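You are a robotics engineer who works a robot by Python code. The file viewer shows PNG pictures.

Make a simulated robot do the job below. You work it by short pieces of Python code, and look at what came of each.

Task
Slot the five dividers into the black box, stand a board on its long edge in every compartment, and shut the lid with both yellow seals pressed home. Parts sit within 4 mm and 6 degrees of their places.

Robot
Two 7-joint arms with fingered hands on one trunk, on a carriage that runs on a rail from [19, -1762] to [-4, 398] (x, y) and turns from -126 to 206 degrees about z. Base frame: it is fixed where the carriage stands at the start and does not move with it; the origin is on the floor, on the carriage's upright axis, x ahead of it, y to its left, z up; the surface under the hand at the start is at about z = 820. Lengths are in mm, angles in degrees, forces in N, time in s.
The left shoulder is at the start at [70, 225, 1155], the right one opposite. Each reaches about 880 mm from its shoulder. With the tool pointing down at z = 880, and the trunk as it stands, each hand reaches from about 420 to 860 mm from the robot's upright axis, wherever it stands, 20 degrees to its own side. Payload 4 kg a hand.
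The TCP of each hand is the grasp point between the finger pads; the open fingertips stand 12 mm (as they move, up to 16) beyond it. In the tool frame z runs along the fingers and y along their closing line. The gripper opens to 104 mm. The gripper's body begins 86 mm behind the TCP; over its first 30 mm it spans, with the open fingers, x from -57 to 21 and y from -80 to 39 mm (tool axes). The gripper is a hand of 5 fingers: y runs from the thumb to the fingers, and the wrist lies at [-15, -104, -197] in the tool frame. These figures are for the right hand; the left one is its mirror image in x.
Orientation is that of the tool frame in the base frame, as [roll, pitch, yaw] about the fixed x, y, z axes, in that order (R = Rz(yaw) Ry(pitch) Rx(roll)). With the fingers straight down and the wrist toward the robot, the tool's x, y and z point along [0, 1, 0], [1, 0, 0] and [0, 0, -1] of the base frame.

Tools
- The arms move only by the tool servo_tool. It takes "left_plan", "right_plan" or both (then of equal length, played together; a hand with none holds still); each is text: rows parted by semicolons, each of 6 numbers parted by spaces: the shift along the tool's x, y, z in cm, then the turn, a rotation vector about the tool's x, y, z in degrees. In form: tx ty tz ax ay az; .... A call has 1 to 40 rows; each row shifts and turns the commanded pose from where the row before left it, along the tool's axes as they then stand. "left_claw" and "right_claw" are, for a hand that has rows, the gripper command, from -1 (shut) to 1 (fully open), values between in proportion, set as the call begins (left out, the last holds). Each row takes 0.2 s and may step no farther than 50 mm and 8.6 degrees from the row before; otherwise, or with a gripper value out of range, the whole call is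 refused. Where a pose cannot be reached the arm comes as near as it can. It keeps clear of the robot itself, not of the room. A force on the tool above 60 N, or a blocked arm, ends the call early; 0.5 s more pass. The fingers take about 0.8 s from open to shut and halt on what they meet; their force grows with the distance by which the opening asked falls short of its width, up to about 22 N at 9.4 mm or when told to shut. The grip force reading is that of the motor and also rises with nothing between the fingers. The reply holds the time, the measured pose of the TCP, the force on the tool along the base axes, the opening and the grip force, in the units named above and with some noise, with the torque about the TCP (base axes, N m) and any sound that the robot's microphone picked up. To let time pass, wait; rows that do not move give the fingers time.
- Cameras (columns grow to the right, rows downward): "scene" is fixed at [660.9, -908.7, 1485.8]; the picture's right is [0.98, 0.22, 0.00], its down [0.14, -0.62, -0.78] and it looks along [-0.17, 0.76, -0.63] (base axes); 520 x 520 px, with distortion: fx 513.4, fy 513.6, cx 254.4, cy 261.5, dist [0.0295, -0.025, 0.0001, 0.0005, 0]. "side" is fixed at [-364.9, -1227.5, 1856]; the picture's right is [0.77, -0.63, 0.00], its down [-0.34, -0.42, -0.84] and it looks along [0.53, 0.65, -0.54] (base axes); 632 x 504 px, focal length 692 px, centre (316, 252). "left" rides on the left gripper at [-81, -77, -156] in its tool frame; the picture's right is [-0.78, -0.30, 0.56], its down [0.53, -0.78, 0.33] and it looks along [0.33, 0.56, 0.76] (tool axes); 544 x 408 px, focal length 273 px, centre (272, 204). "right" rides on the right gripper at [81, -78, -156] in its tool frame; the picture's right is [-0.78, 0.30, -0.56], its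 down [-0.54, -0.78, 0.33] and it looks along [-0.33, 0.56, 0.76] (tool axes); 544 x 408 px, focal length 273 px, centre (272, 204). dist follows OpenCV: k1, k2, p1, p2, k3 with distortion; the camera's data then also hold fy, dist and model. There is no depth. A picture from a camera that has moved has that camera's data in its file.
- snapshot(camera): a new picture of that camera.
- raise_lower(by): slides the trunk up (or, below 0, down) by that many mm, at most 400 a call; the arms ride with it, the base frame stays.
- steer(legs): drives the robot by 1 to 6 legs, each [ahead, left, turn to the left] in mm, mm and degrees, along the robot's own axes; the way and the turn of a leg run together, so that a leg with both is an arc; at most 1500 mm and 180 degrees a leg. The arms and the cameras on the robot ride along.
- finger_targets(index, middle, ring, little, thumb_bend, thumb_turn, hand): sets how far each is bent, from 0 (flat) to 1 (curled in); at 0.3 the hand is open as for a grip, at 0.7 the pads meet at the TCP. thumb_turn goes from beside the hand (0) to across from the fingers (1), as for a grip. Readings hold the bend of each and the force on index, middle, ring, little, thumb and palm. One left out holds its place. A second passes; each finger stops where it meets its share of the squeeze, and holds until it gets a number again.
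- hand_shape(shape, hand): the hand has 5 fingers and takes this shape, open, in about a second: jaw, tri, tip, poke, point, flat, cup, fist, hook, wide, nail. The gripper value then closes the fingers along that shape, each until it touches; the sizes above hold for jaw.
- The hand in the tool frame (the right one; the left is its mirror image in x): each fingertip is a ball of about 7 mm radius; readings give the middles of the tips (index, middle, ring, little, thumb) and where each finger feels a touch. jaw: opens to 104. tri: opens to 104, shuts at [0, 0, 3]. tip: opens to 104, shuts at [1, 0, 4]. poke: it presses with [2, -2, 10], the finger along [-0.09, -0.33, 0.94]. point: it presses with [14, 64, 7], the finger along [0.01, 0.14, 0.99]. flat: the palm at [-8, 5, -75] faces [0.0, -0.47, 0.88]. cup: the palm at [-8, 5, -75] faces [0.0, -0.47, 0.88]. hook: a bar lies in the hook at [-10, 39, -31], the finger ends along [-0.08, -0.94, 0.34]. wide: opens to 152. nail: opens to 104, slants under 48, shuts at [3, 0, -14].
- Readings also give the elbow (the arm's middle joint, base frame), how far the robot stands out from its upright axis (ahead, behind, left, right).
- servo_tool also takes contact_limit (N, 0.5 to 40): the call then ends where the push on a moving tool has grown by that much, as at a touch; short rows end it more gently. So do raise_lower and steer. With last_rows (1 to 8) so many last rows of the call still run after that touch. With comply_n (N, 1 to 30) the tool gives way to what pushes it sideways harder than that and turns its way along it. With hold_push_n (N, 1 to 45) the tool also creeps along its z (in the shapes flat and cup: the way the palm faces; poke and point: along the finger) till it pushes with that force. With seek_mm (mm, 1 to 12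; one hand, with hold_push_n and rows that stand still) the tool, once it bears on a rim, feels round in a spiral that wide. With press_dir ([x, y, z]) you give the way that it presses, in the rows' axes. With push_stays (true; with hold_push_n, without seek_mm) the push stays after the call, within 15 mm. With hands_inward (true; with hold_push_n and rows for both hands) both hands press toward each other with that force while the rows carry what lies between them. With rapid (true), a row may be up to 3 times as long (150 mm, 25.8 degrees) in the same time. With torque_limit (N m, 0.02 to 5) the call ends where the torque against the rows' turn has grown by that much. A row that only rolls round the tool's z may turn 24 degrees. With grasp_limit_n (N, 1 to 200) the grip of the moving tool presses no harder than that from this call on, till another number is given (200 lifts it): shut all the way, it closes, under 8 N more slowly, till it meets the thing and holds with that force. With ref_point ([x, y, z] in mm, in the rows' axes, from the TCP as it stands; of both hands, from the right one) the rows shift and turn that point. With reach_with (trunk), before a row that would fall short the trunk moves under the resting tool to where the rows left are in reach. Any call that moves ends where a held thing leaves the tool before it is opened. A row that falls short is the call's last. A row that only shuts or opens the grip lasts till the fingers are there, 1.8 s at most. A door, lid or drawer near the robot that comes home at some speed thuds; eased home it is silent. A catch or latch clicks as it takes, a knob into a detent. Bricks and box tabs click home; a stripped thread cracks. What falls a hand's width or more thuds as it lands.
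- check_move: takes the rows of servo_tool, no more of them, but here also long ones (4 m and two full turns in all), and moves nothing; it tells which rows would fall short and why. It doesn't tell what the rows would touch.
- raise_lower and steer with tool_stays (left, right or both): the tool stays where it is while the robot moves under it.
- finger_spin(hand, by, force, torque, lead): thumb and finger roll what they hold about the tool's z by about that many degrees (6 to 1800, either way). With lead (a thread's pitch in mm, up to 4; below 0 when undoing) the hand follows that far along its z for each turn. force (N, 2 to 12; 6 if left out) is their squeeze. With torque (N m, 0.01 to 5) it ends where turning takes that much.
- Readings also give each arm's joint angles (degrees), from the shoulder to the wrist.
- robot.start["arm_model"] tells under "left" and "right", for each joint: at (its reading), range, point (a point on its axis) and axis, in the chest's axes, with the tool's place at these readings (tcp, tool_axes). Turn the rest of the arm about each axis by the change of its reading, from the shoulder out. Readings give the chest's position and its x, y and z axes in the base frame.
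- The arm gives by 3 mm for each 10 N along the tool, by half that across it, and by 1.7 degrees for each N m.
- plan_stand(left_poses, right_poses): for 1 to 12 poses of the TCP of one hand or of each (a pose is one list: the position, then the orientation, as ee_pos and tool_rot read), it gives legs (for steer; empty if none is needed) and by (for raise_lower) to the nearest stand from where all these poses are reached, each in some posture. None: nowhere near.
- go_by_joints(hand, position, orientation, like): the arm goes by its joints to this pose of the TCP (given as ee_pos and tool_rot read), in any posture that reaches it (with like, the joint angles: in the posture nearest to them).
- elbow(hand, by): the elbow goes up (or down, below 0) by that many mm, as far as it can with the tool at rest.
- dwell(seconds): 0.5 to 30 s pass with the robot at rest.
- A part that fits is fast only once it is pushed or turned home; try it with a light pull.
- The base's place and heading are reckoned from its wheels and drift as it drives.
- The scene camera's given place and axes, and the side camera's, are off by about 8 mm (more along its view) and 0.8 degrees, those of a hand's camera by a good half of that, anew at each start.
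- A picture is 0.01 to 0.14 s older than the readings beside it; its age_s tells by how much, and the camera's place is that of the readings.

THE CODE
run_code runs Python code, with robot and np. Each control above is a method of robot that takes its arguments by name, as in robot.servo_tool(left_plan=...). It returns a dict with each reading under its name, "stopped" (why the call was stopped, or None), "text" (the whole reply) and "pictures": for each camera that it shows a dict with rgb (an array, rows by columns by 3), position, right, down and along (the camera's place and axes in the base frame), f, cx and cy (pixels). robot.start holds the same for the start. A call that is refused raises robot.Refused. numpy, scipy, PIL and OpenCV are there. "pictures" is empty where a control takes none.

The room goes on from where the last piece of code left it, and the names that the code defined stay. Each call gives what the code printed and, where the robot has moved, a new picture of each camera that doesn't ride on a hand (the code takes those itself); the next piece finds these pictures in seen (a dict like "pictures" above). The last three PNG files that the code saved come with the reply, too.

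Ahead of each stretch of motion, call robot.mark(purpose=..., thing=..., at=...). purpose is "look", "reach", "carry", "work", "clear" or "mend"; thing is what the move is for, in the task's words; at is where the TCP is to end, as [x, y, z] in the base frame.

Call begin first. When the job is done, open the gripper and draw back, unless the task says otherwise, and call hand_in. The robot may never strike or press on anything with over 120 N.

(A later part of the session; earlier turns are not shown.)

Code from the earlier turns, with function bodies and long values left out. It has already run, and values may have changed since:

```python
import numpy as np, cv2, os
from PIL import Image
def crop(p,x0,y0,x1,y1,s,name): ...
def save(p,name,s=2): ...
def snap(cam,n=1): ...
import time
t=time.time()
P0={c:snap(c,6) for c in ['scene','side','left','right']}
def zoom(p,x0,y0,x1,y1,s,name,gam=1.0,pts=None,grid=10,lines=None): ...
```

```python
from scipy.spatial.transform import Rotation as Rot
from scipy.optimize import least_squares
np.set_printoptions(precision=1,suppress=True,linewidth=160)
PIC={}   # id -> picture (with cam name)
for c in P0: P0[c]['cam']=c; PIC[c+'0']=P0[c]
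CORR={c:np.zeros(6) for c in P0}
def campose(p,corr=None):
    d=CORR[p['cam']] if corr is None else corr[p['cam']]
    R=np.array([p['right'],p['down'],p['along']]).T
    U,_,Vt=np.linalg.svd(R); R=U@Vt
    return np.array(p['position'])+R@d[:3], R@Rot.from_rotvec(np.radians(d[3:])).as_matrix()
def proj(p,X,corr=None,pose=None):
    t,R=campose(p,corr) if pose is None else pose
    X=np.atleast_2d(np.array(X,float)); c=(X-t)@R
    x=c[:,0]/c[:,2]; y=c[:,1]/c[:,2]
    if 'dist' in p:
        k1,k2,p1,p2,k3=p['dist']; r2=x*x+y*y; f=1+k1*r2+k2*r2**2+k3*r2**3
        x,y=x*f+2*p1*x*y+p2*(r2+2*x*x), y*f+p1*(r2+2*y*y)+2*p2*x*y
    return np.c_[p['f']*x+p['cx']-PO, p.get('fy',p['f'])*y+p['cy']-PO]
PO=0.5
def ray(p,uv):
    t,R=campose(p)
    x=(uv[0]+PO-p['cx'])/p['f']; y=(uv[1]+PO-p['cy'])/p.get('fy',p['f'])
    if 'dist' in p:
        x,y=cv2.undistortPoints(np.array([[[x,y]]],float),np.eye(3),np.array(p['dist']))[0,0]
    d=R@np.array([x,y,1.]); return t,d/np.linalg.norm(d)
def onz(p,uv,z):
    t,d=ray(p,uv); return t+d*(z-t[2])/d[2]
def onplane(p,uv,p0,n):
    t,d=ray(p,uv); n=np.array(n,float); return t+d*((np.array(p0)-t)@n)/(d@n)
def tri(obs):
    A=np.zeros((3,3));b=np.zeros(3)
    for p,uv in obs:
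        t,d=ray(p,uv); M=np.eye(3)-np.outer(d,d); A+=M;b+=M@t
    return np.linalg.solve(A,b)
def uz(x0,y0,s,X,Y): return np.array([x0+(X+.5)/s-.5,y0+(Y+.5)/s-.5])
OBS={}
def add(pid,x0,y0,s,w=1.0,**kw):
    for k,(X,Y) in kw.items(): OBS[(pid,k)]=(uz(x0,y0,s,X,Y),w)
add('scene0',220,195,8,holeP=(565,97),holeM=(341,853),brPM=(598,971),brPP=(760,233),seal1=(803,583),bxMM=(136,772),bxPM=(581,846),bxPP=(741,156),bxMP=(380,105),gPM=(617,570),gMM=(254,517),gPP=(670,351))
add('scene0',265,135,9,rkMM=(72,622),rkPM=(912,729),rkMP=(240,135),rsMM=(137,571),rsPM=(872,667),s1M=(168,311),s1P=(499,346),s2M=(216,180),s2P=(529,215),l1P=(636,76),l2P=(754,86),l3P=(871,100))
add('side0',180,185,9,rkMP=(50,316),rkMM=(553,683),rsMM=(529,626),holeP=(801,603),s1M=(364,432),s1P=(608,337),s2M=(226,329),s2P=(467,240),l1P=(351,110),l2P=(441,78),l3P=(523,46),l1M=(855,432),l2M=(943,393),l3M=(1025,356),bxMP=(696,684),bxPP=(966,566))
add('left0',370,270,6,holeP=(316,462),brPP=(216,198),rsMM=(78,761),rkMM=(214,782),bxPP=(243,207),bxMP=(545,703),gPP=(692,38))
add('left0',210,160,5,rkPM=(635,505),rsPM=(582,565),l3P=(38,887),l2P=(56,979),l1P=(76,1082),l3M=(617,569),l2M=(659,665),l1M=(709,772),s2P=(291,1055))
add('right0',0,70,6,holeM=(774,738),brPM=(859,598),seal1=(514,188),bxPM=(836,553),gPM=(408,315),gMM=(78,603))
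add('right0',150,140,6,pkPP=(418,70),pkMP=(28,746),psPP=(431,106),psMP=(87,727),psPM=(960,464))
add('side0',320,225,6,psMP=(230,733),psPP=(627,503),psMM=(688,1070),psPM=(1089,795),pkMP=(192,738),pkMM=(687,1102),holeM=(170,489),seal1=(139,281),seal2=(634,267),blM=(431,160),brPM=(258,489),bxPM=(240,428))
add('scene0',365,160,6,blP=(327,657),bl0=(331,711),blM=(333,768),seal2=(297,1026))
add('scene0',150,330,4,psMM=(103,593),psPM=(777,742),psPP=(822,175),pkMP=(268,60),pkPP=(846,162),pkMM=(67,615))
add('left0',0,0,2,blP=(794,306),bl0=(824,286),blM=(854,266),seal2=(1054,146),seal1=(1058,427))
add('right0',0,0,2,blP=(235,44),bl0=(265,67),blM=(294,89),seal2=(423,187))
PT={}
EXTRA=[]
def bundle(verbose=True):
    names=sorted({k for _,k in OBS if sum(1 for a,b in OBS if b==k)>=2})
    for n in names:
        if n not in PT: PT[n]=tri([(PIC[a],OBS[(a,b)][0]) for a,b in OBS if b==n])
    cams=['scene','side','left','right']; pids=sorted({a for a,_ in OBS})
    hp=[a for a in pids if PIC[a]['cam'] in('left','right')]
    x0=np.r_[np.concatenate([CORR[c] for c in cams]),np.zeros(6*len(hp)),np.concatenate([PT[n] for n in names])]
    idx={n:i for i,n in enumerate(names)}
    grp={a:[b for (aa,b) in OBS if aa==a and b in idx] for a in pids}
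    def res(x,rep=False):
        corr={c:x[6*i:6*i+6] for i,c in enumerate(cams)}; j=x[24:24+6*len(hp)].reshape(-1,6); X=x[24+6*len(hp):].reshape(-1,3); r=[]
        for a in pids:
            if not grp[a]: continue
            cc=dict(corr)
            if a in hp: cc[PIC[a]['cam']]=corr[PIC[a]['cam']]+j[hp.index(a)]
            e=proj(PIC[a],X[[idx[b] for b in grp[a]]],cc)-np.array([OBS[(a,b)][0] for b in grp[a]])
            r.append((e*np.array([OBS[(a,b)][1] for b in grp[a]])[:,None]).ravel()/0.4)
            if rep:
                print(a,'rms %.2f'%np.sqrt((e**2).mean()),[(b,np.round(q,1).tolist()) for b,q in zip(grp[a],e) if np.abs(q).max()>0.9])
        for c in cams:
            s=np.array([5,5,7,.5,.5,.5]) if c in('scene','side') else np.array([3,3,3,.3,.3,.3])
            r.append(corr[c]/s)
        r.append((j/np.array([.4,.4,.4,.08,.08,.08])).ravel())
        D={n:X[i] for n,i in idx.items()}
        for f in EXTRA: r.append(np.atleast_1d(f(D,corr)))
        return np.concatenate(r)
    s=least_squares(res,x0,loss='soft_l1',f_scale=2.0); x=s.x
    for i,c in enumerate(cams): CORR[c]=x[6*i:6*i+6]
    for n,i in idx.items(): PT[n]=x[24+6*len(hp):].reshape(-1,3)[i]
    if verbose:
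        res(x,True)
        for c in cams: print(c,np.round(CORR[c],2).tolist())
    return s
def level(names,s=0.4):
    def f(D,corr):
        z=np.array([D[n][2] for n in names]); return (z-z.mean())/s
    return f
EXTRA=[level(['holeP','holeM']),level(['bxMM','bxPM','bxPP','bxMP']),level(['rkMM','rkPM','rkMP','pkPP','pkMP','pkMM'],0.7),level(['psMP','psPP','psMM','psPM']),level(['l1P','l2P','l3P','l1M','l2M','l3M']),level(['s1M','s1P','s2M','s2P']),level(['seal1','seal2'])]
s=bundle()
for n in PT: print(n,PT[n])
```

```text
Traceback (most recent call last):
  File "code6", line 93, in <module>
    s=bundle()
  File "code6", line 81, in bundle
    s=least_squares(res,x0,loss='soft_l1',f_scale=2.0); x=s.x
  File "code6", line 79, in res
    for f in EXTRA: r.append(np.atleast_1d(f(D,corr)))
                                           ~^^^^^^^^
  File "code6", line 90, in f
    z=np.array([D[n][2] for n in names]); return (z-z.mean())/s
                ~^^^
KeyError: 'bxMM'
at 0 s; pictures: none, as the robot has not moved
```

```python
def level(names,s=0.4):
    def f(D,corr):
        z=np.array([D[n][2] for n in names if n in D]); return (z-z.mean())/s
    return f
EXTRA=[level(['holeP','holeM']),level(['bxMM','bxPM','bxPP','bxMP']),level(['rkMM','rkPM','rkMP','pkPP','pkMP','pkMM'],0.7),level(['psMP','psPP','psMM','psPM']),level(['l1P','l2P','l3P','l1M','l2M','l3M']),level(['s1M','s1P','s2M','s2P']),level(['seal1','seal2'])]
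s=bundle()
for n in PT: print(n,PT[n])
```

```text
left0 rms 0.09 []
right0 rms 0.18 []
scene0 rms 0.16 []
side0 rms 0.20 []
scene [1.79, -2.5, -0.88, 0.27, 0.51, -1.0]
side [-0.67, -7.83, -2.57, -0.04, 0.23, -0.2]
left [-0.14, 1.65, -2.69, -0.13, -0.27, 0.25]
right [-0.75, 0.91, 7.68, -0.17, -0.25, 0.18]
bl0 [821.1 -93.4 840.3]
blM [ 821.6 -121.4  840. ]
blP [820.8 -64.9 840. ]
brPM [ 599.8 -246.7  831.5]
brPP [597.2  55.7 829.9]
bxMP [488.3  45.6 861.3]
bxPM [ 592.5 -239.5  861.2]
bxPP [589.9  47.2 861.1]
gMM [ 495.5 -140.   859.7]
gPM [ 585.6 -140.8  861.9]
gPP [585.  -50.9 862.6]
holeM [ 541.6 -254.3  862.1]
holeP [538.6  61.4 862.1]
l1M [609.4 131.  862.6]
l1P [603.3 406.9 862.6]
l2M [644.2 131.4 862.7]
l2P [639.2 407.6 862.7]
l3M [677.6 131.  862.8]
l3P [673.8 408.6 862.7]
pkMM [ 483.4 -589.3  823.2]
pkMP [ 480.5 -338.1  822.9]
pkPP [ 725.8 -335.2  823.4]
psMM [ 493.1 -580.4  825.2]
psMP [ 490.5 -347.9  825.2]
psPM [ 718.2 -577.7  825.3]
psPP [ 716.1 -344.8  825. ]
rkMM [487.5 123.9 823.2]
rkMP [483.8 413.2 823.3]
rkPM [707.4 126.7 823.4]
rsMM [499.1 152.1 824.3]
rsPM [696.4 154.5 823.8]
s1M [491.9 228.  861.7]
s1P [584.3 229.6 861.8]
s2M [491.7 308.8 861.8]
s2P [583.6 309.6 861.8]
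seal1 [ 629.6 -135.4  861.9]
seal2 [ 802.6 -262.5  861.8]
at 0 s; pictures: none, as the robot has not moved
```

```python
zoom(P0['side'],350,325,450,410,11,'a.png',0.8)
zoom(P0['scene'],175,340,275,490,7,'b.png',0.8)
zoom(P0['scene'],265,355,365,510,7,'c.png',0.8)
```

```text
at 0 s; pictures: a.png, b.png, c.png
```

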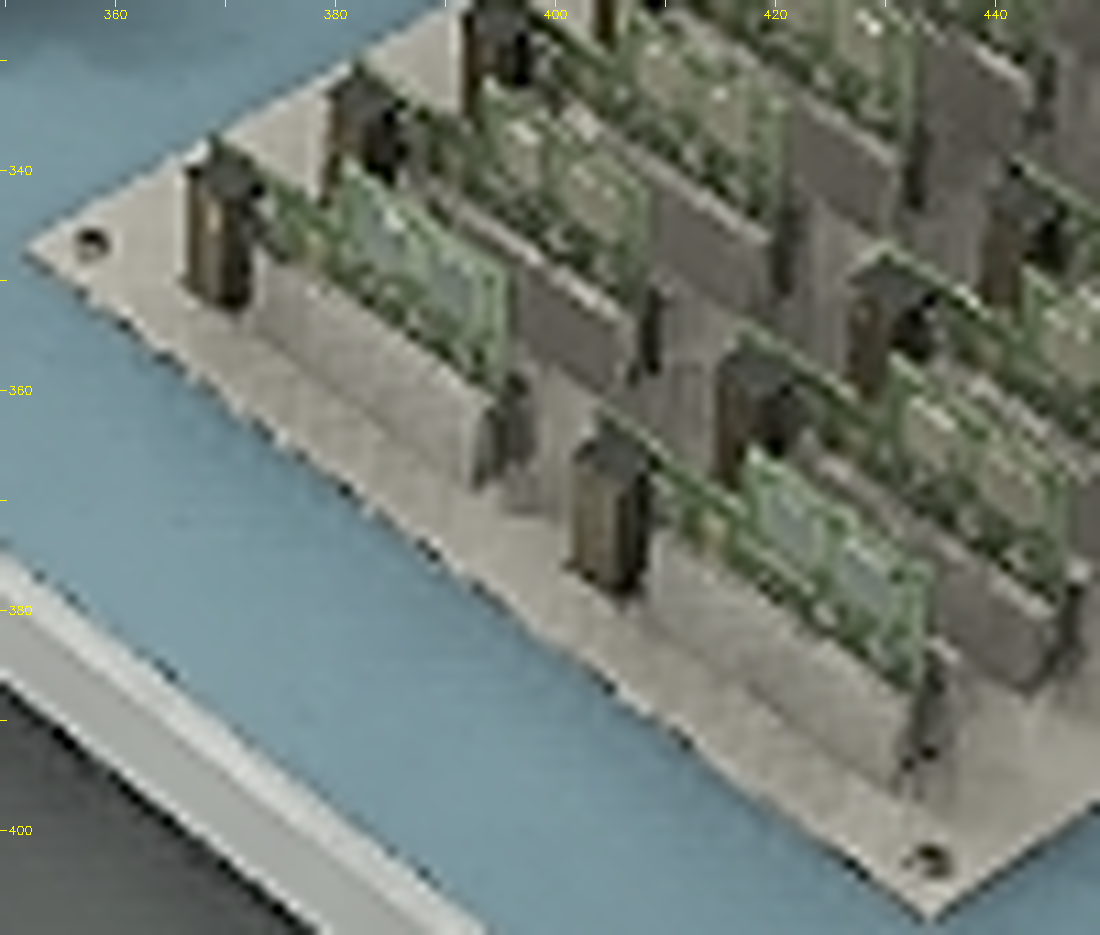

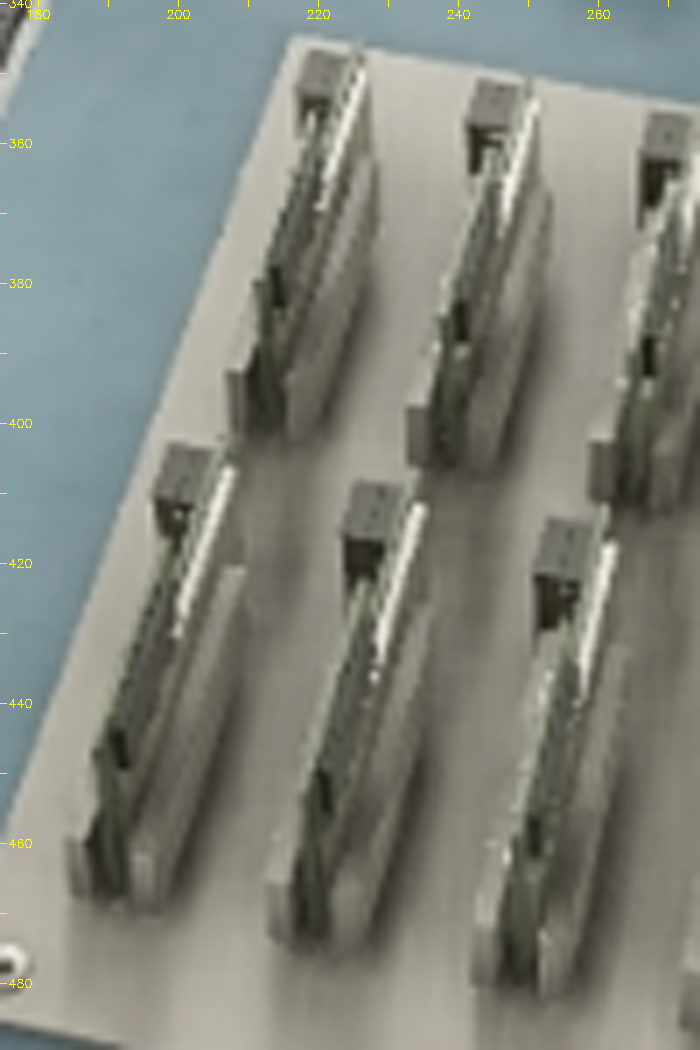

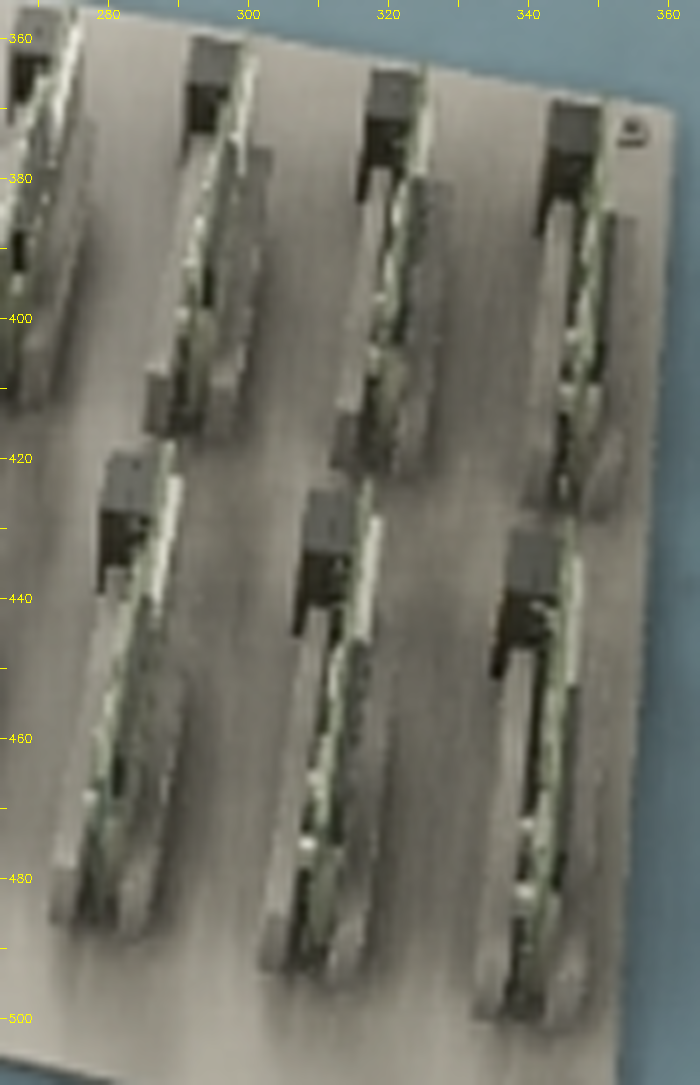

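```python
sc,sd,lf,rt=[PIC[c+'0'] for c in ['scene','side','left','right']]
def T(*obs):
    X=tri(obs); e=[np.round(proj(p,X)[0]-uv,1).tolist() for p,uv in obs]; return X,e
A=lambda X,Y:(sd,uz(350,325,11,X,Y)); B=lambda X,Y:(sc,uz(175,340,7,X,Y)); C=lambda X,Y:(rt,uz(150,140,6,X,Y))
print('top+y',T(A(214,138),B(361,42),C(224,688)))
print('tab+y',T(A(346,165),B(313,115),C(385,740)))
print('tab-y',T(A(505,262),B(262,278),C(537,826)))
print('r2 top+y',T(A(601,414),B(229,432),C(603,875)))
print('r2 tab+y',T(A(752,448),B(166,548)))
print('r2 tab-y',T(A(930,572),B(101,748)))
D=lambda X,Y:(sd,uz(320,225,6,X,Y))
print('c5 top+y',T(D(657,468),C(521,118)))
print('c5 tab+y',T(D(731,481),C(646,162)))
print('c5 tab-y',T(D(822,530),C(753,240)))
E=lambda X,Y:(sc,uz(365,160,6,X,Y)); F=lambda X,Y:(lf,uz(210,160,5,X,Y))
print('handle top -y +x',T(E(263,263),F(469,295)))
print('handle top -y -x',T(E(225,262),F(480,315)))
print('handle top +y +x',T(E(255,171),F(333,397)))
print('handle top +y -x',T(E(217,170),F(344,416)))
print('lid hole',T(E(243,531),F(782,152)))
print('lid top -y +x',T(E(391,474),F(668,65)))
print('lid top -y -x',T(E(100,455),F(800,268)))
print('lid top +y +x',T(E(343,89),F(139,442)))
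print('tab -y+x',T(E(290,560),F(792,100)))
print('tab -y-x',T(E(197,554),F(840,162)))
```

```text
top+y (array([ 505.5, -367.3,  858.6]), [[0.0, -0.0], [-0.4, 0.2], [-0.0, -0.4]])
tab+y (array([ 505.9, -405. ,  876.1]), [[0.2, -0.2], [0.1, 0.1], [-0.4, 0.4]])
tab-y (array([ 506.4, -449.9,  877.7]), [[0.4, 0.6], [-0.6, -0.9], [0.0, -0.8]])
r2 top+y (array([ 506.9, -478.7,  860.9]), [[0.8, -0.5], [-0.9, 0.2], [-1.0, 0.0]])
r2 tab+y (array([ 507.2, -515.6,  875.2]), [[0.3, 0.4], [0.1, -0.7]])
r2 tab-y (array([ 508.5, -559.9,  874.9]), [[0.1, 0.2], [0.1, -0.4]])
c5 top+y (array([ 705.1, -365.9,  860.6]), [[-0.1, 0.1], [0.1, -0.1]])
c5 tab+y (array([ 705.6, -403.5,  876.5]), [[0.2, -0.2], [-0.2, 0.2]])
c5 tab-y (array([ 707.6, -447.4,  876.1]), [[-0.2, 0.3], [0.3, -0.3]])
handle top -y +x (array([796.3, 138.3, 864.2]), [[-0.0, 0.0], [-0.0, -0.0]])
handle top -y -x (array([784. , 136.6, 864.7]), [[0.8, -0.4], [0.7, 0.7]])
handle top +y +x (array([793.1, 209.8, 861.8]), [[-0.5, 0.2], [-0.4, -0.4]])
handle top +y -x (array([780. , 206.3, 863.4]), [[0.3, -0.2], [0.3, 0.3]])
lid hole (array([795.9,  14.6, 828.7]), [[0.0, -0.0], [0.0, 0.0]])
lid top -y +x (array([842.4,  31.2, 850.3]), [[0.1, -0.0], [0.1, 0.1]])
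lid top -y -x (array([744.7,  29.7, 842.6]), [[0.7, -0.2], [0.6, 0.6]])
lid top +y +x (array([833.9, 316.5, 846.8]), [[0.0, -0.0], [0.0, 0.0]])
tab -y+x (array([812. ,   1.2, 828.9]), [[0.1, -0.0], [0.1, 0.1]])
tab -y-x (array([780.7,  -0.5, 826.9]), [[0.1, -0.0], [0.1, 0.1]])
at 0 s; pictures: none, as the robot has not moved
```

```python
from scipy.spatial.transform import Slerp
ST=dict(robot.start)
def upd(r):
    for k,v in r.items():
        if k not in('pictures','text'): ST[k]=v
    return r
def RM(rpy): return Rot.from_euler('xyz',rpy,degrees=True)
def pose(h): return np.array(ST[h+'_ee_pos'],float), RM(ST[h+'_tool_rot'])
def down(yaw,tx=0,ty=0): return Rot.from_euler('xy',[tx,ty],degrees=True)*RM([180,0,yaw])
def claw(w): return float(np.clip(w/52.-1,-1,1))
def path(p0,R0,wps,v=220,w=38,rad=30,acc=500,n=None):
    """wps: list of (pos,Rot or None); corners rounded; eased speed; gives poses at 0.2 s"""
    P=[np.array(p0,float)];Rs=[R0]
    for p,R in wps: P.append(np.array(p,float)); Rs.append(Rs[-1] if R is None else R)
    L=[max(np.linalg.norm(P[i+1]-P[i]),np.degrees((Rs[i].inv()*Rs[i+1]).magnitude())*v/w,1e-3) for i in range(len(P)-1)]
    S=np.r_[0,np.cumsum(L)]; sl=Slerp(S,Rot.concatenate(Rs)); P=np.array(P)
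    lin=lambda s:np.array([np.interp(s,S,P[:,k]) for k in range(3)])
    def at(s):
        for i in range(1,len(S)-1):
            r=min(rad,L[i-1]/2,L[i]/2)
            if abs(s-S[i])<r:
                u=(s-S[i]+r)/(2*r); return (1-u)**2*lin(S[i]-r)+2*u*(1-u)*P[i]+u*u*lin(S[i]+r)
        return lin(s)
    D=S[-1]; vv=min(v,np.sqrt(D*acc)); ta=vv/acc; Tt=D/vv+ta
    N=max(1,int(np.ceil(Tt/0.2))) if n is None else n
    out=[]
    for k in range(1,N+1):
        t=Tt*k/N
        s=.5*acc*t*t if t<ta else (D-.5*acc*(Tt-t)**2 if t>Tt-ta else .5*acc*ta*ta+vv*(t-ta))
        s=min(max(s,0),D); out.append((at(s),sl([s])[0]))
    return out
def rows(p,R,poses):
    o=[]
    for q,Q in poses:
        t=R.inv().apply(q-p)/10; a=np.degrees((R.inv()*Q).as_rotvec()); o.append(' '.join('%.4f'%x for x in np.r_[t,a])); p,R=q,Q
    return o
ZR='0 0 0 0 0 0'
def show(h,r=None):
    print(h,'t',ST['time'],'pos',ST[h+'_ee_pos'],'rot',ST[h+'_tool_rot'],'F',ST[h+'_contact_force'],'T',ST[h+'_ft_torque'],'w',ST[h+'_grip_width'],'ff',ST[h+'_finger forces'],'stop',ST['stopped'])
    if r is not None:
        for l in r['text'].split('\n'):
            if not l.startswith(('left_','right_','time','trunk','robot x','stands','chest')): print('   >',l)
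def go(h,wps,grip=None,hold=0,v=220,w=38,rad=30,acc=500,check=False,quiet=False,**kw):
    p,R=pose(h); rr=rows(p,R,path(p,R,wps,v,w,rad,acc))+[ZR]*hold
    a={h+'_plan':'; '.join(rr)}
    if check: return robot.check_move(**a)['text']
    if grip is not None: a[h+'_claw']=claw(grip)
    r=upd(robot.servo_tool(**a,**kw))
    if not quiet: show(h,r)
    return r
def grip(h,w,n=1,**kw):
    r=upd(robot.servo_tool(**{h+'_plan':'; '.join([ZR]*n),h+'_claw':claw(w)},**kw)); show(h,r); return r
NP=[0]
def pic(cam,n=3):
    p=snap(cam,n); p['cam']=cam; NP[0]+=1; p['id']=cam+str(NP[0]); PIC[p['id']]=p
    if cam in('left','right'): p['tcp']=pose(cam); p['tips']=np.array(ST[cam+'_fingertips'])
    return p
tgt=[606.3,269,925]
print(go('left',[([610,250,1000],down(90.9)),(tgt,None)],check=True))
robot.mark(purpose='reach',thing='first long divider',at=[606,269,859])
r=upd(robot.hand_shape(shape='tri',hand='left')); print(ST['left_fingertips'],ST['left_bend'])
r=go('left',[([608,262,990],down(90.9)),(tgt,None)],grip=16,rad=60)
print(r['text'])
p=pic('left'); save(p,'a.png'); print(p['id'])
```

```text
every row is in reach
left fingertips at the last pose, as now bent (base frame): [[665.0, 264.0, 922.0], [665.0, 281.0, 921.0], [666.0, 298.0, 925.0], [663.0, 313.0, 944.0], [548.0, 269.0, 923.0]]
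[[-7.8, 58.3, 2.8], [9.7, 58.2, 3.9], [24.8, -8.2, -50.1], [36.3, -8.7, -54.5], [-0.8, -59.3, 2.8]] [0.31, 0.3, 0.92, 0.92, 0.3, 0.97]
left t 3.4 pos [607.3, 268.2, 924.4] rot [179.8, 0.0, 91.0] F [-0.3, -0.4, -0.5] T [0.01, -0.03, 0.03] w 14.9 ff [0.0, 0.0, 0.0, 0.0, 0.0, 0.1] stop None
   > left joints allow a turn about the tool's z of: [190.0, -140.0]
time: 3.4
left_ee_pos: [607.3, 268.2, 924.4]
left_tool_rot: [179.8, 0.0, 91.0]
left_contact_force: [-0.3, -0.4, -0.5]
left_ft_torque: [0.01, -0.03, 0.03]
left_grip_width: 14.9
left_grasp_force: 0.0
left_shape: tri
left_bend: [0.63, 0.64, 0.95, 0.96, 0.64, 1.0]
left_finger forces: [0.0, 0.0, 0.0, 0.0, 0.0, 0.1]
left_fingertips: [[-9.7, 15.0, 3.5], [9.1, 14.7, 3.6], [25.6, -6.5, -55.2], [36.4, -8.5, -62.2], [-0.6, -15.3, 2.4]]
left_joint angles: [62.0, 53.7, -58.8, 104.3, 49.6, -75.2, 46.6]
left_elbow: [265.3, 489.2, 1061.2]
right_ee_pos: [450.8, -370.3, 1111.8]
right_tool_rot: [-180.0, 0.0, 90.1]
right_contact_force: [0.3, -0.4, 0.1]
right_ft_torque: [-0.02, -0.01, 0.0]
right_grip_width: 103.4
right_grasp_force: 0.1
right_shape: jaw
right_bend: [0.3, 0.3, 0.3, 0.3, 0.3, 0.97]
right_finger forces: [0.0, 0.0, 0.0, 0.0, 0.0, 0.1]
right_fingertips: [[5.6, 57.2, 3.5], [-11.2, 58.6, 3.8], [-27.4, 59.5, -0.4], [-42.8, 56.9, -19.2], [0.0, -59.0, 2.6]]
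right_joint angles: [59.5, 79.3, -25.2, 122.0, -99.6, 93.3, -143.9]
right_elbow: [138.5, -555.2, 1137.6]
left joints allow a turn about the tool's z of: [190.0, -140.0]
trunk travel left (down, up): [-650.0, 290.0]
robot x, y, heading: [0.0, -0.3, 0.1]
stands out: [661.0, 228.0, 619.0, 1984.0]
chest position: [-0.3, 0.6, 1155.0]
chest axes: [[1.0, 0.0, 0.0001], [0.0, 1.0, -0.0001], [-0.0001, 0.0001, 1.0]]
left1
at 3 s; pictures: scene, side, a.png
```

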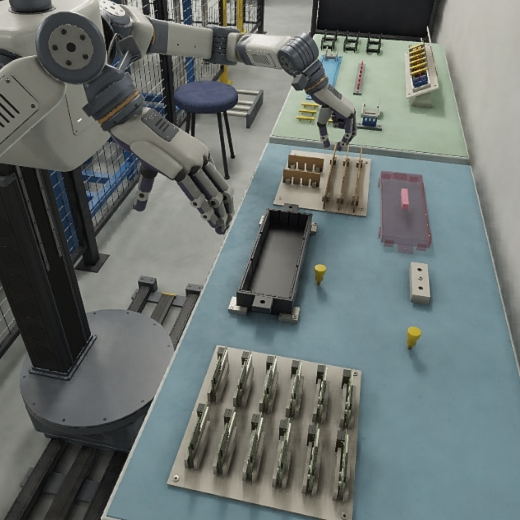

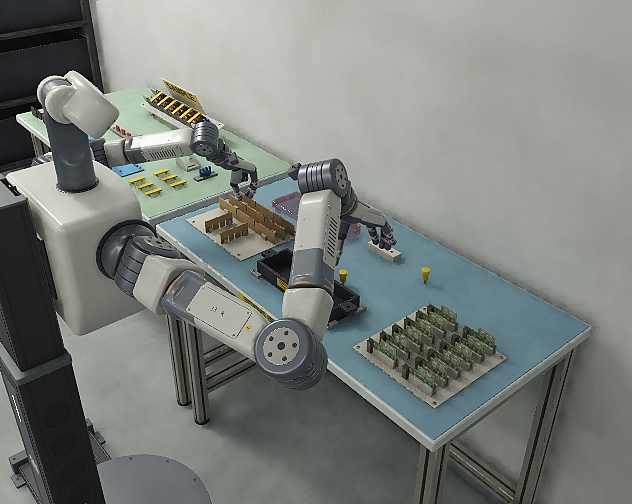

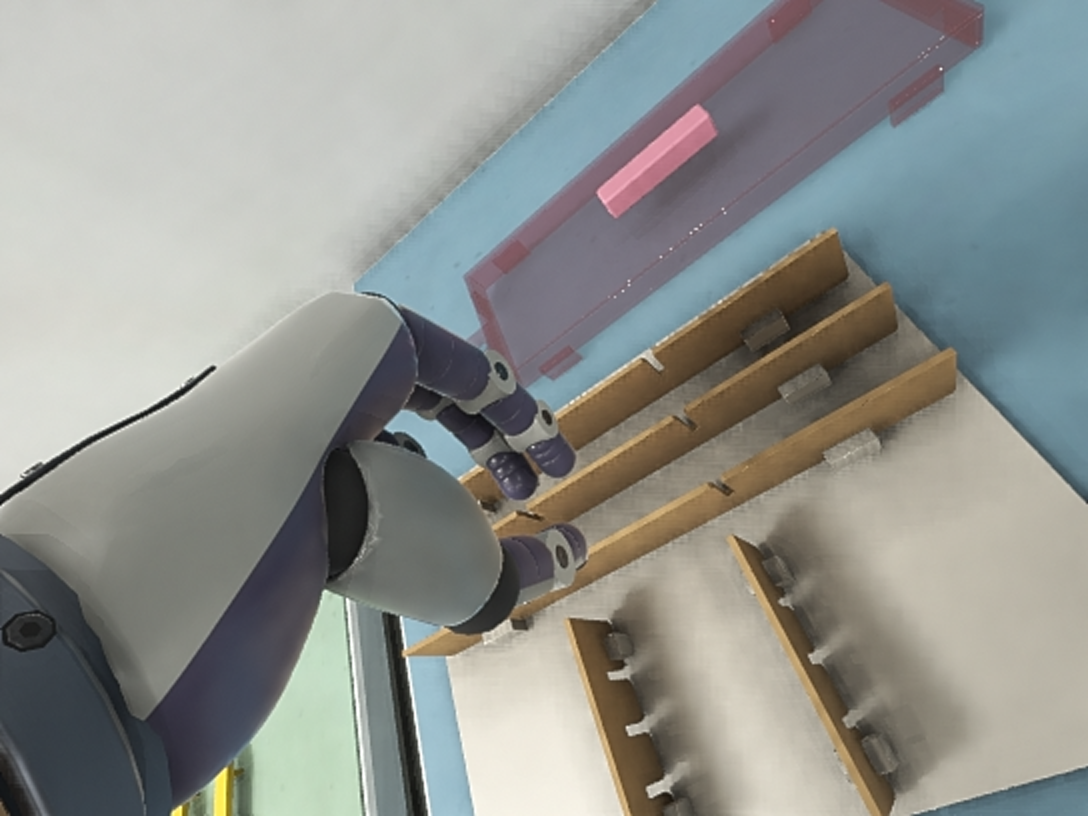

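```python
l1=PIC['left1']; s1=pic('scene',6); d1=pic('side',6)
def tipsW(h):
    p,R=pose(h); return p+R.apply(np.array(ST[h+'_fingertips']))
names=['l1M','l2M','l3M','l1P','s1P','s2P','s1M']
zoom(l1,340,100,500,280,6,'a.png',0.9,pts=proj(l1,[PT[n] for n in names]))
zoom(l1,190,190,390,340,6,'b.png',0.9,pts=proj(l1,np.r_[[PT[n] for n in names],tipsW('left')]))
a=zoom(s1,305,110,375,180,8,None,0.9,pts=proj(s1,tipsW('left')))
b=zoom(d1,210,150,280,220,8,None,0.9,pts=proj(d1,tipsW('left')))
Image.fromarray(np.hstack([a,b])).save('c.png'); print(s1['id'],d1['id'])
```

```text
scene2 side3
at 3 s; pictures: a.png, b.png, c.png
```

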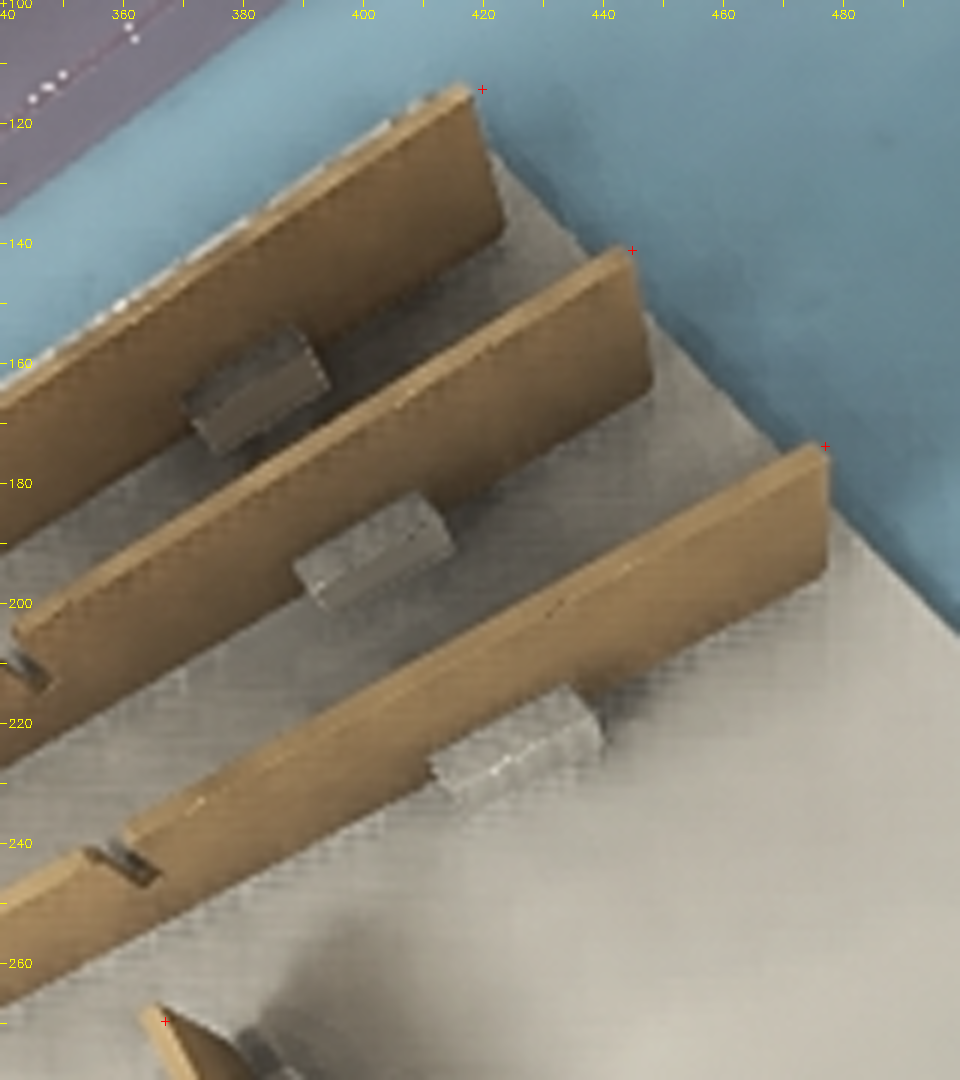

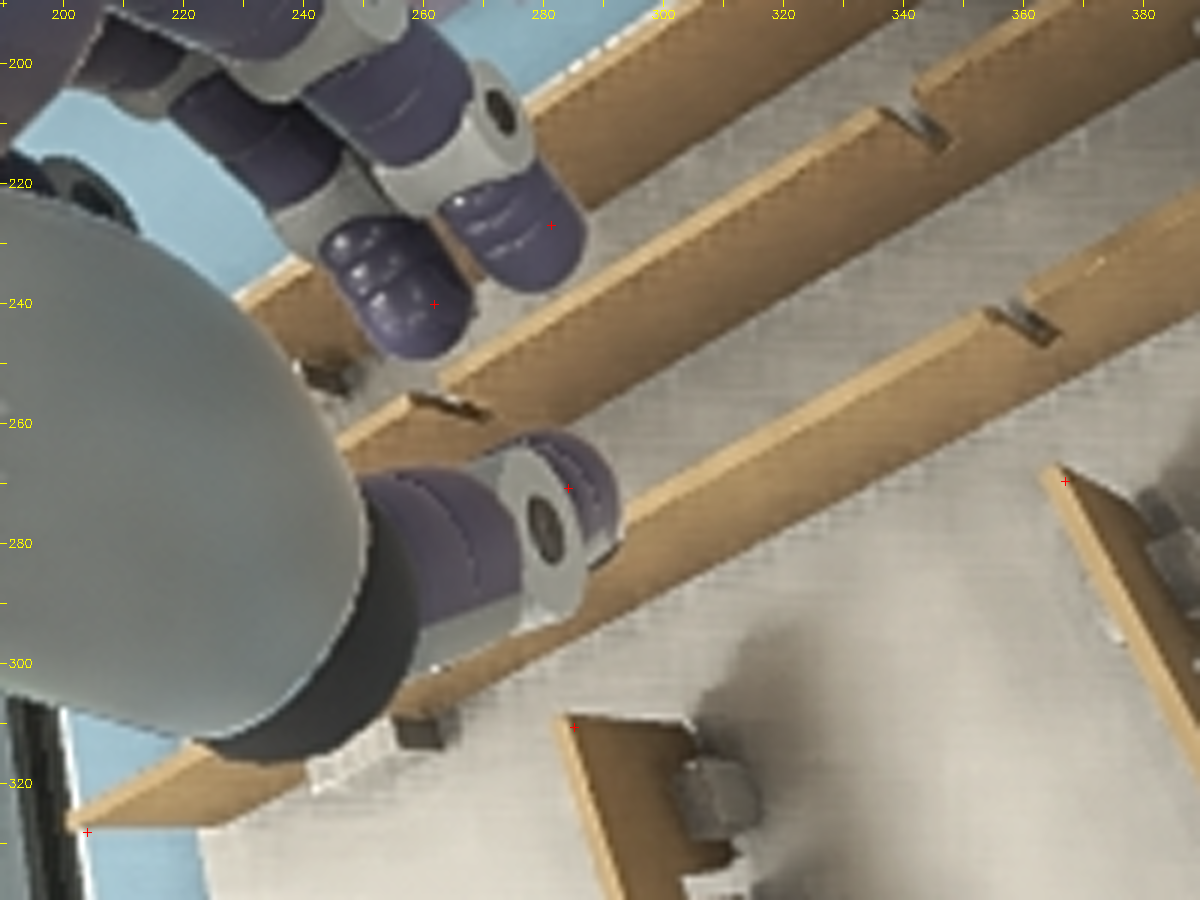

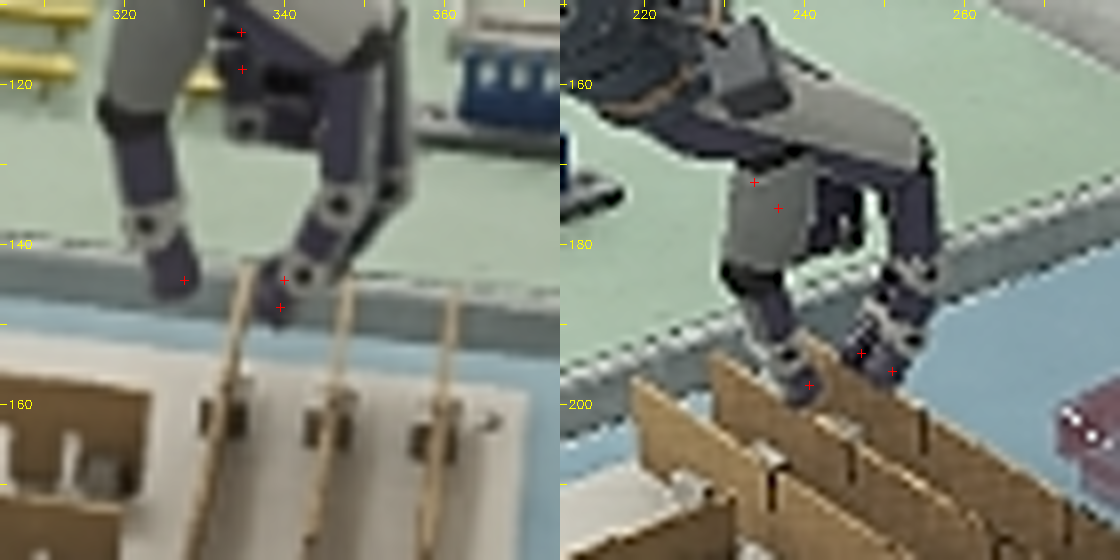

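```python
add('left1',340,100,6,l3M=(467,87),l2M=(625,252),l1M=(823,447))
add('left1',190,190,6,l1P=(67,821),s1P=(1050,466),s2P=(563,715))
KNOWN=[]
tw=tipsW('left')
KNOWN+= [('left1',tw[0],uz(190,190,6,533,239),1.0),('left1',tw[1],uz(190,190,6,418,306),1.0),('left1',tw[4],uz(190,190,6,563,487),1.5)]
KNOWN+= [('scene2',tw[4],uz(305,110,8,174,280),.6),('scene2',tw[0],uz(305,110,8,276,304),.6),('side3',tw[4],uz(210,150,8,242,387),.6),('side3',tw[0],uz(210,150,8,328,372),.7)]
def known(D,corr): return np.concatenate([(proj(PIC[a],X,corr)[0]-uv)/s for a,X,uv,s in KNOWN])
EXTRA.append(known)
zoom(l1,290,0,500,120,5,'a.png',0.9)
s=bundle()
print(np.round(known(None,CORR),1))
for n in PT: print(n,PT[n])
```

```text
left0 rms 0.21 []
left1 rms 0.20 []
right0 rms 0.18 []
scene0 rms 0.17 []
side0 rms 0.21 []
scene [0.86, -1.91, -1.19, 0.28, 0.61, -0.91]
side [-1.0, -7.5, -1.1, -0.02, 0.29, -0.11]
left [1.74, 1.25, -2.7, -0.01, -0.34, 0.19]
right [-0.18, 0.68, 8.25, -0.22, -0.22, 0.26]
[ 0.7 -1.3  0.4  0.7 -1.1  0.9  0.9 -0.2 -0.3  0.4  0.2 -0.3 -0.3 -0.1]
bl0 [822.  -94.7 840.4]
blM [ 822.5 -122.6  840.1]
blP [821.8 -66.2 840.1]
brPM [ 600.4 -247.6  831.7]
brPP [598.5  54.6 830.2]
bxMP [489.7  44.6 861.6]
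bxPM [ 593.1 -240.4  861.5]
bxPP [591.   46.1 861.4]
gMM [ 496.4 -140.8  859.9]
gPM [ 586.5 -141.7  862. ]
gPP [586.  -51.8 862.8]
holeM [ 542.3 -255.1  862.4]
holeP [539.8  60.4 862.4]
l1M [609.9 129.3 862.7]
l1P [605.8 407.3 862.7]
l2M [644.9 130.2 862.7]
l2P [641.1 406.7 862.7]
l3M [679.3 130.3 862.8]
l3P [675.8 407.6 862.7]
pkMM [ 483.4 -589.8  823.5]
pkMP [ 481.  -338.7  823.1]
pkPP [ 726.2 -336.2  823.7]
psMM [ 493.1 -580.9  825.4]
psMP [ 491.  -348.5  825.3]
psPM [ 718.  -578.6  825.4]
psPP [ 716.5 -345.8  825.2]
rkMM [489.1 122.9 823.5]
rkMP [485.9 412.5 823.6]
rkPM [708.8 125.5 823.6]
rsMM [500.7 150.9 824.8]
rsPM [697.8 153.3 824. ]
s1M [493.6 226.7 862.3]
s1P [586.6 228.2 862.4]
s2M [493.6 307.6 862.3]
s2P [585.4 307.7 862.4]
seal1 [ 630.5 -136.3  862. ]
seal2 [ 803.2 -263.6  861.8]
at 3 s; pictures: a.png
```

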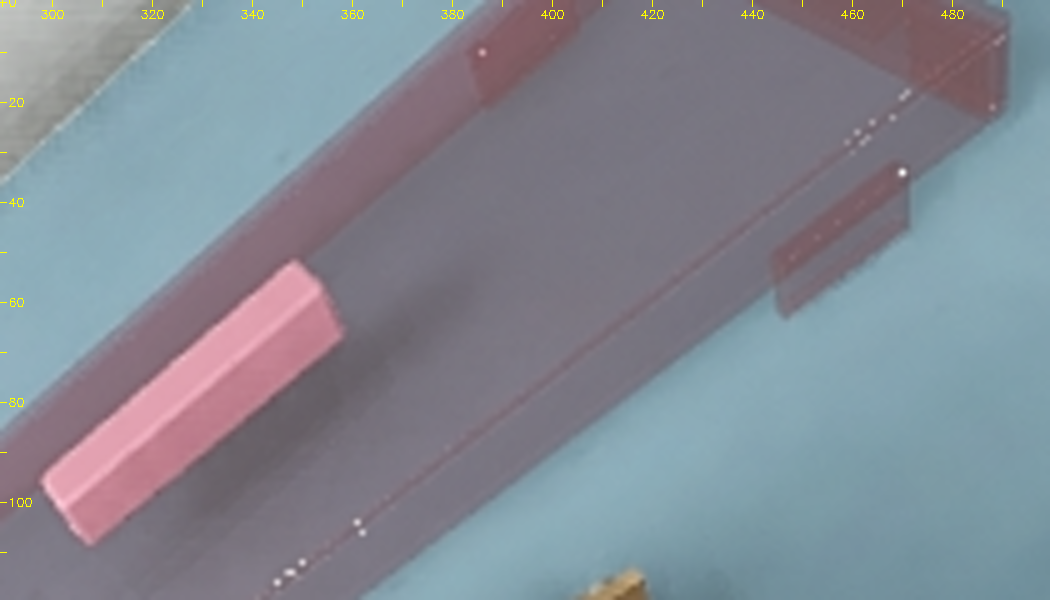

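```python
robot.mark(purpose='reach',thing='first long divider',at=[608,268,859])
go('left',[([607.9,268.3,858.7],down(90.85))],v=120,acc=300)
r=grip('left',0,n=2)
print(ST['left_fingertips'],ST['left_grasp_force'])
print(r['text'])
p=pic('left'); save(p,'a.png'); print(p['id'])
```

```text
left t 4.8 pos [607.7, 269.9, 858.5] rot [179.8, 0.0, 91.0] F [-1.6, 0.1, 2.6] T [0.0, -0.07, 0.03] w 14.5 ff [0.0, 2.0, 0.0, 0.1, 0.0, 0.0] stop None
   > left joints allow a turn about the tool's z of: [180.0, -140.0]
left t 6.2 pos [607.2, 269.7, 857.2] rot [-179.9, 0.1, 90.9] F [0.6, 0.0, 0.7] T [-0.06, -0.04, -0.07] w 0.0 ff [10.4, 10.3, 0.0, 0.1, 20.1, 0.0] stop None
   > left joints allow a turn about the tool's z of: [180.0, -140.0]
[[-8.0, 3.7, 4.0], [12.4, 4.5, 3.4], [25.3, -6.6, -59.2], [35.8, -7.5, -65.3], [0.4, -7.7, 3.6]] 21.8
time: 6.2
left_ee_pos: [607.2, 269.7, 857.2]
left_tool_rot: [-179.9, 0.1, 90.9]
left_contact_force: [0.6, 0.0, 0.7]
left_mean force: [0.15, -0.1, 0.64]
left_ft_torque: [-0.06, -0.04, -0.07]
left_grip_width: 0.0
left_grasp_force: 21.8
left_shape: tri
left_bend: [0.7, 0.71, 0.98, 0.99, 0.7, 1.0]
left_finger forces: [10.4, 10.3, 0.0, 0.1, 20.1, 0.0]
left_fingertips: [[-8.0, 3.7, 4.0], [12.4, 4.5, 3.4], [25.3, -6.6, -59.2], [35.8, -7.5, -65.3], [0.4, -7.7, 3.6]]
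left_touch: [[-7.9, 0.8, 3.5], [12.8, -0.6, 3.1], -, -, [-0.3, -3.7, 3.0]]
left_joint angles: [56.5, 53.2, -62.3, 101.5, 44.4, -67.6, 48.5]
left_elbow: [256.2, 485.7, 1042.1]
right_ee_pos: [451.2, -370.3, 1111.6]
right_tool_rot: [-180.0, 0.0, 90.1]
right_contact_force: [1.1, 0.4, -0.4]
right_mean force: [0.05, -0.09, 0.13]
right_ft_torque: [0.01, 0.02, 0.01]
right_grip_width: 103.4
right_grasp_force: 0.1
right_shape: jaw
right_bend: [0.3, 0.3, 0.3, 0.3, 0.3, 0.97]
right_finger forces: [0.1, 0.1, 0.0, 0.1, 0.0, 0.0]
right_fingertips: [[5.6, 57.2, 3.5], [-11.2, 58.6, 3.8], [-27.4, 59.5, -0.4], [-42.8, 56.9, -19.2], [0.0, -59.0, 2.6]]
right_joint angles: [59.6, 79.2, -25.2, 122.0, -99.6, 93.4, -144.0]
right_elbow: [138.5, -555.2, 1137.6]
left joints allow a turn about the tool's z of: [180.0, -140.0]
trunk travel left (down, up): [-650.0, 290.0]
robot x, y, heading: [0.0, -0.3, 0.1]
stands out: [655.0, 228.0, 619.0, 1984.0]
chest position: [0.1, 0.6, 1154.6]
chest axes: [[1.0, 0.0, -0.0003], [0.0, 1.0, -0.0001], [0.0003, 0.0001, 1.0]]
left4
at 6 s; pictures: scene, side, a.png
```

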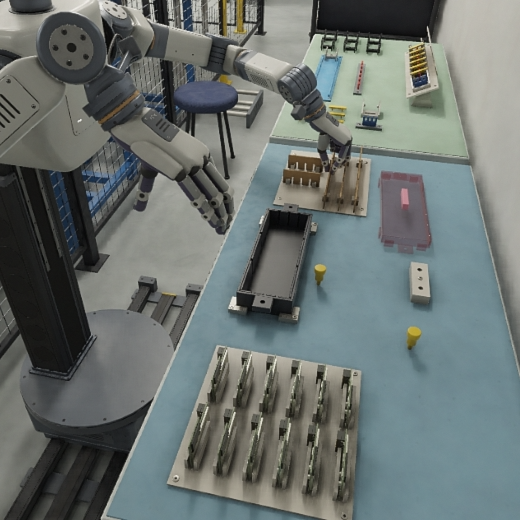

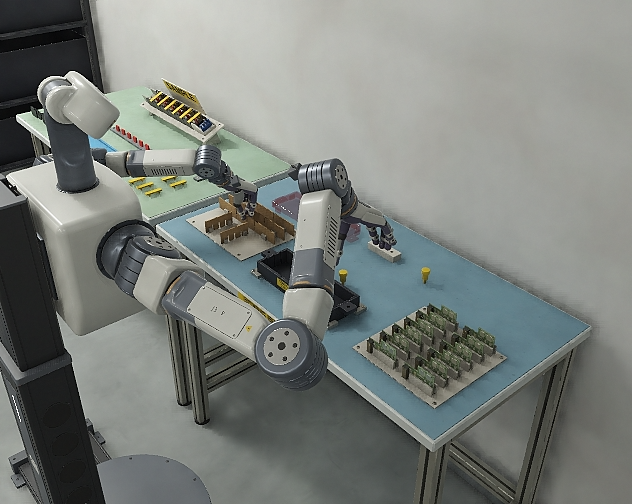

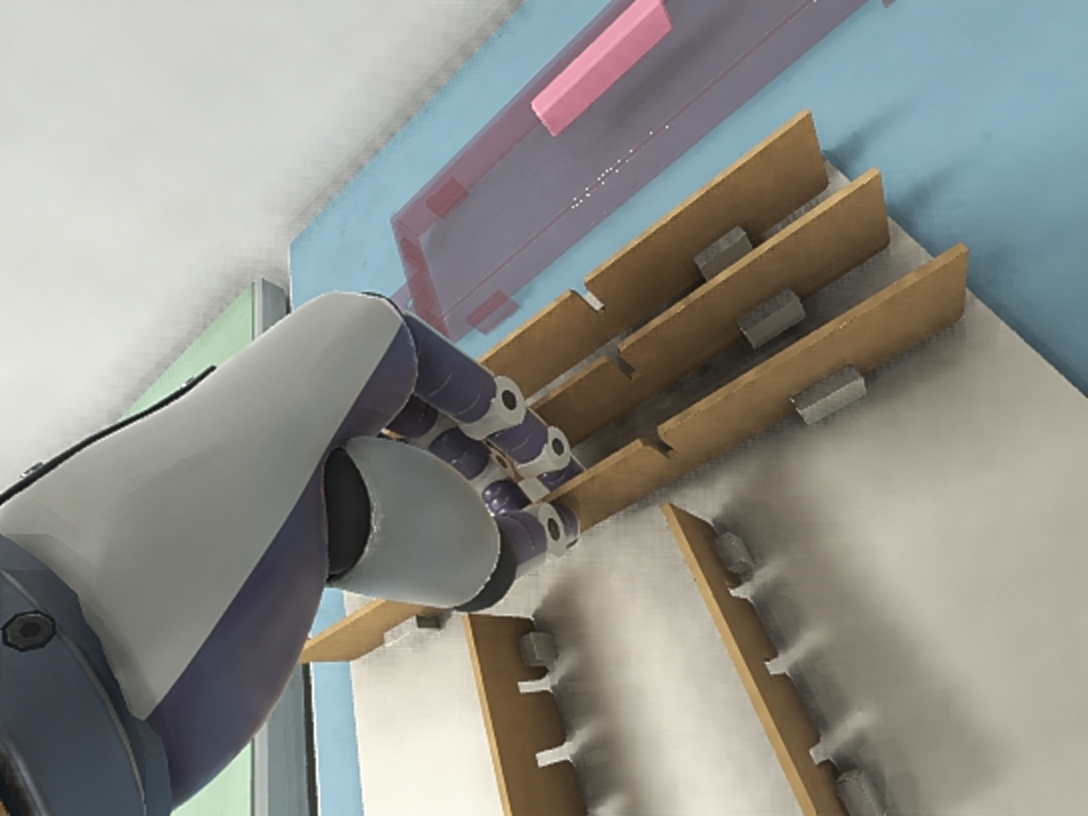

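```python
CMD={'left':(np.array([607.2,269.4,858.0]),down(90.85)),'right':(np.array([451.1,-370.3,1111.7]),down(90.05))}
def go(h,wps,grip=None,hold=0,v=220,w=38,rad=30,acc=500,check=False,quiet=False,**kw):
    p,R=CMD[h]; ps=path(p,R,wps,v,w,rad,acc); rr=rows(p,R,ps)+[ZR]*hold
    a={h+'_plan':'; '.join(rr)}
    if check: return robot.check_move(**a)['text']
    if grip is not None: a[h+'_claw']=claw(grip)
    r=upd(robot.servo_tool(**a,**kw))
    CMD[h]=ps[-1] if r['stopped'] is None else pose(h)
    if not quiet: show(h,r)
    return r
def show(h,r=None):
    print(h,'t',ST['time'],'pos',ST[h+'_ee_pos'],'rot',ST[h+'_tool_rot'],'F',ST[h+'_contact_force'],'T',ST[h+'_ft_torque'],'w',ST[h+'_grip_width'],'ff',ST[h+'_finger forces'],'stop',ST['stopped'])
    if r is not None:
        for l in r['text'].split('\n'):
            if not l.startswith(('left_','right_','time','trunk','robot x','stands','chest','left joints allow','right joints allow')): print('   >',l)
robot.mark(purpose='carry',thing='first long divider',at=[520,-97,862])
go('left',[([607.2,269.4,935],None),([520.5,-96,935],down(90.45)),([520.5,-96,908],None)],rad=35,v=200,acc=350)
print(ST['left_fingertips'])
p=pic('left'); save(p,'a.png'); print(p['id'])
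s=pic('scene',4); zoom(s,220,165,340,330,6,'b.png',0.7); print(s['id'])
```

```text
left t 9.7 pos [518.8, -97.2, 911.1] rot [-179.7, 0.1, 90.5] F [-0.4, 0.3, -0.7] T [0.0, -0.01, -0.04] w 0.0 ff [12.2, 9.9, 0.0, 0.0, 22.0, 0.0] stop None
[[-8.5, 2.6, 3.8], [8.8, 4.8, 3.8], [24.7, -3.8, -65.6], [36.8, -5.5, -70.5], [0.4, -7.7, 3.6]]
left5
scene6
at 10 s; pictures: scene, side, a.png, b.png
```

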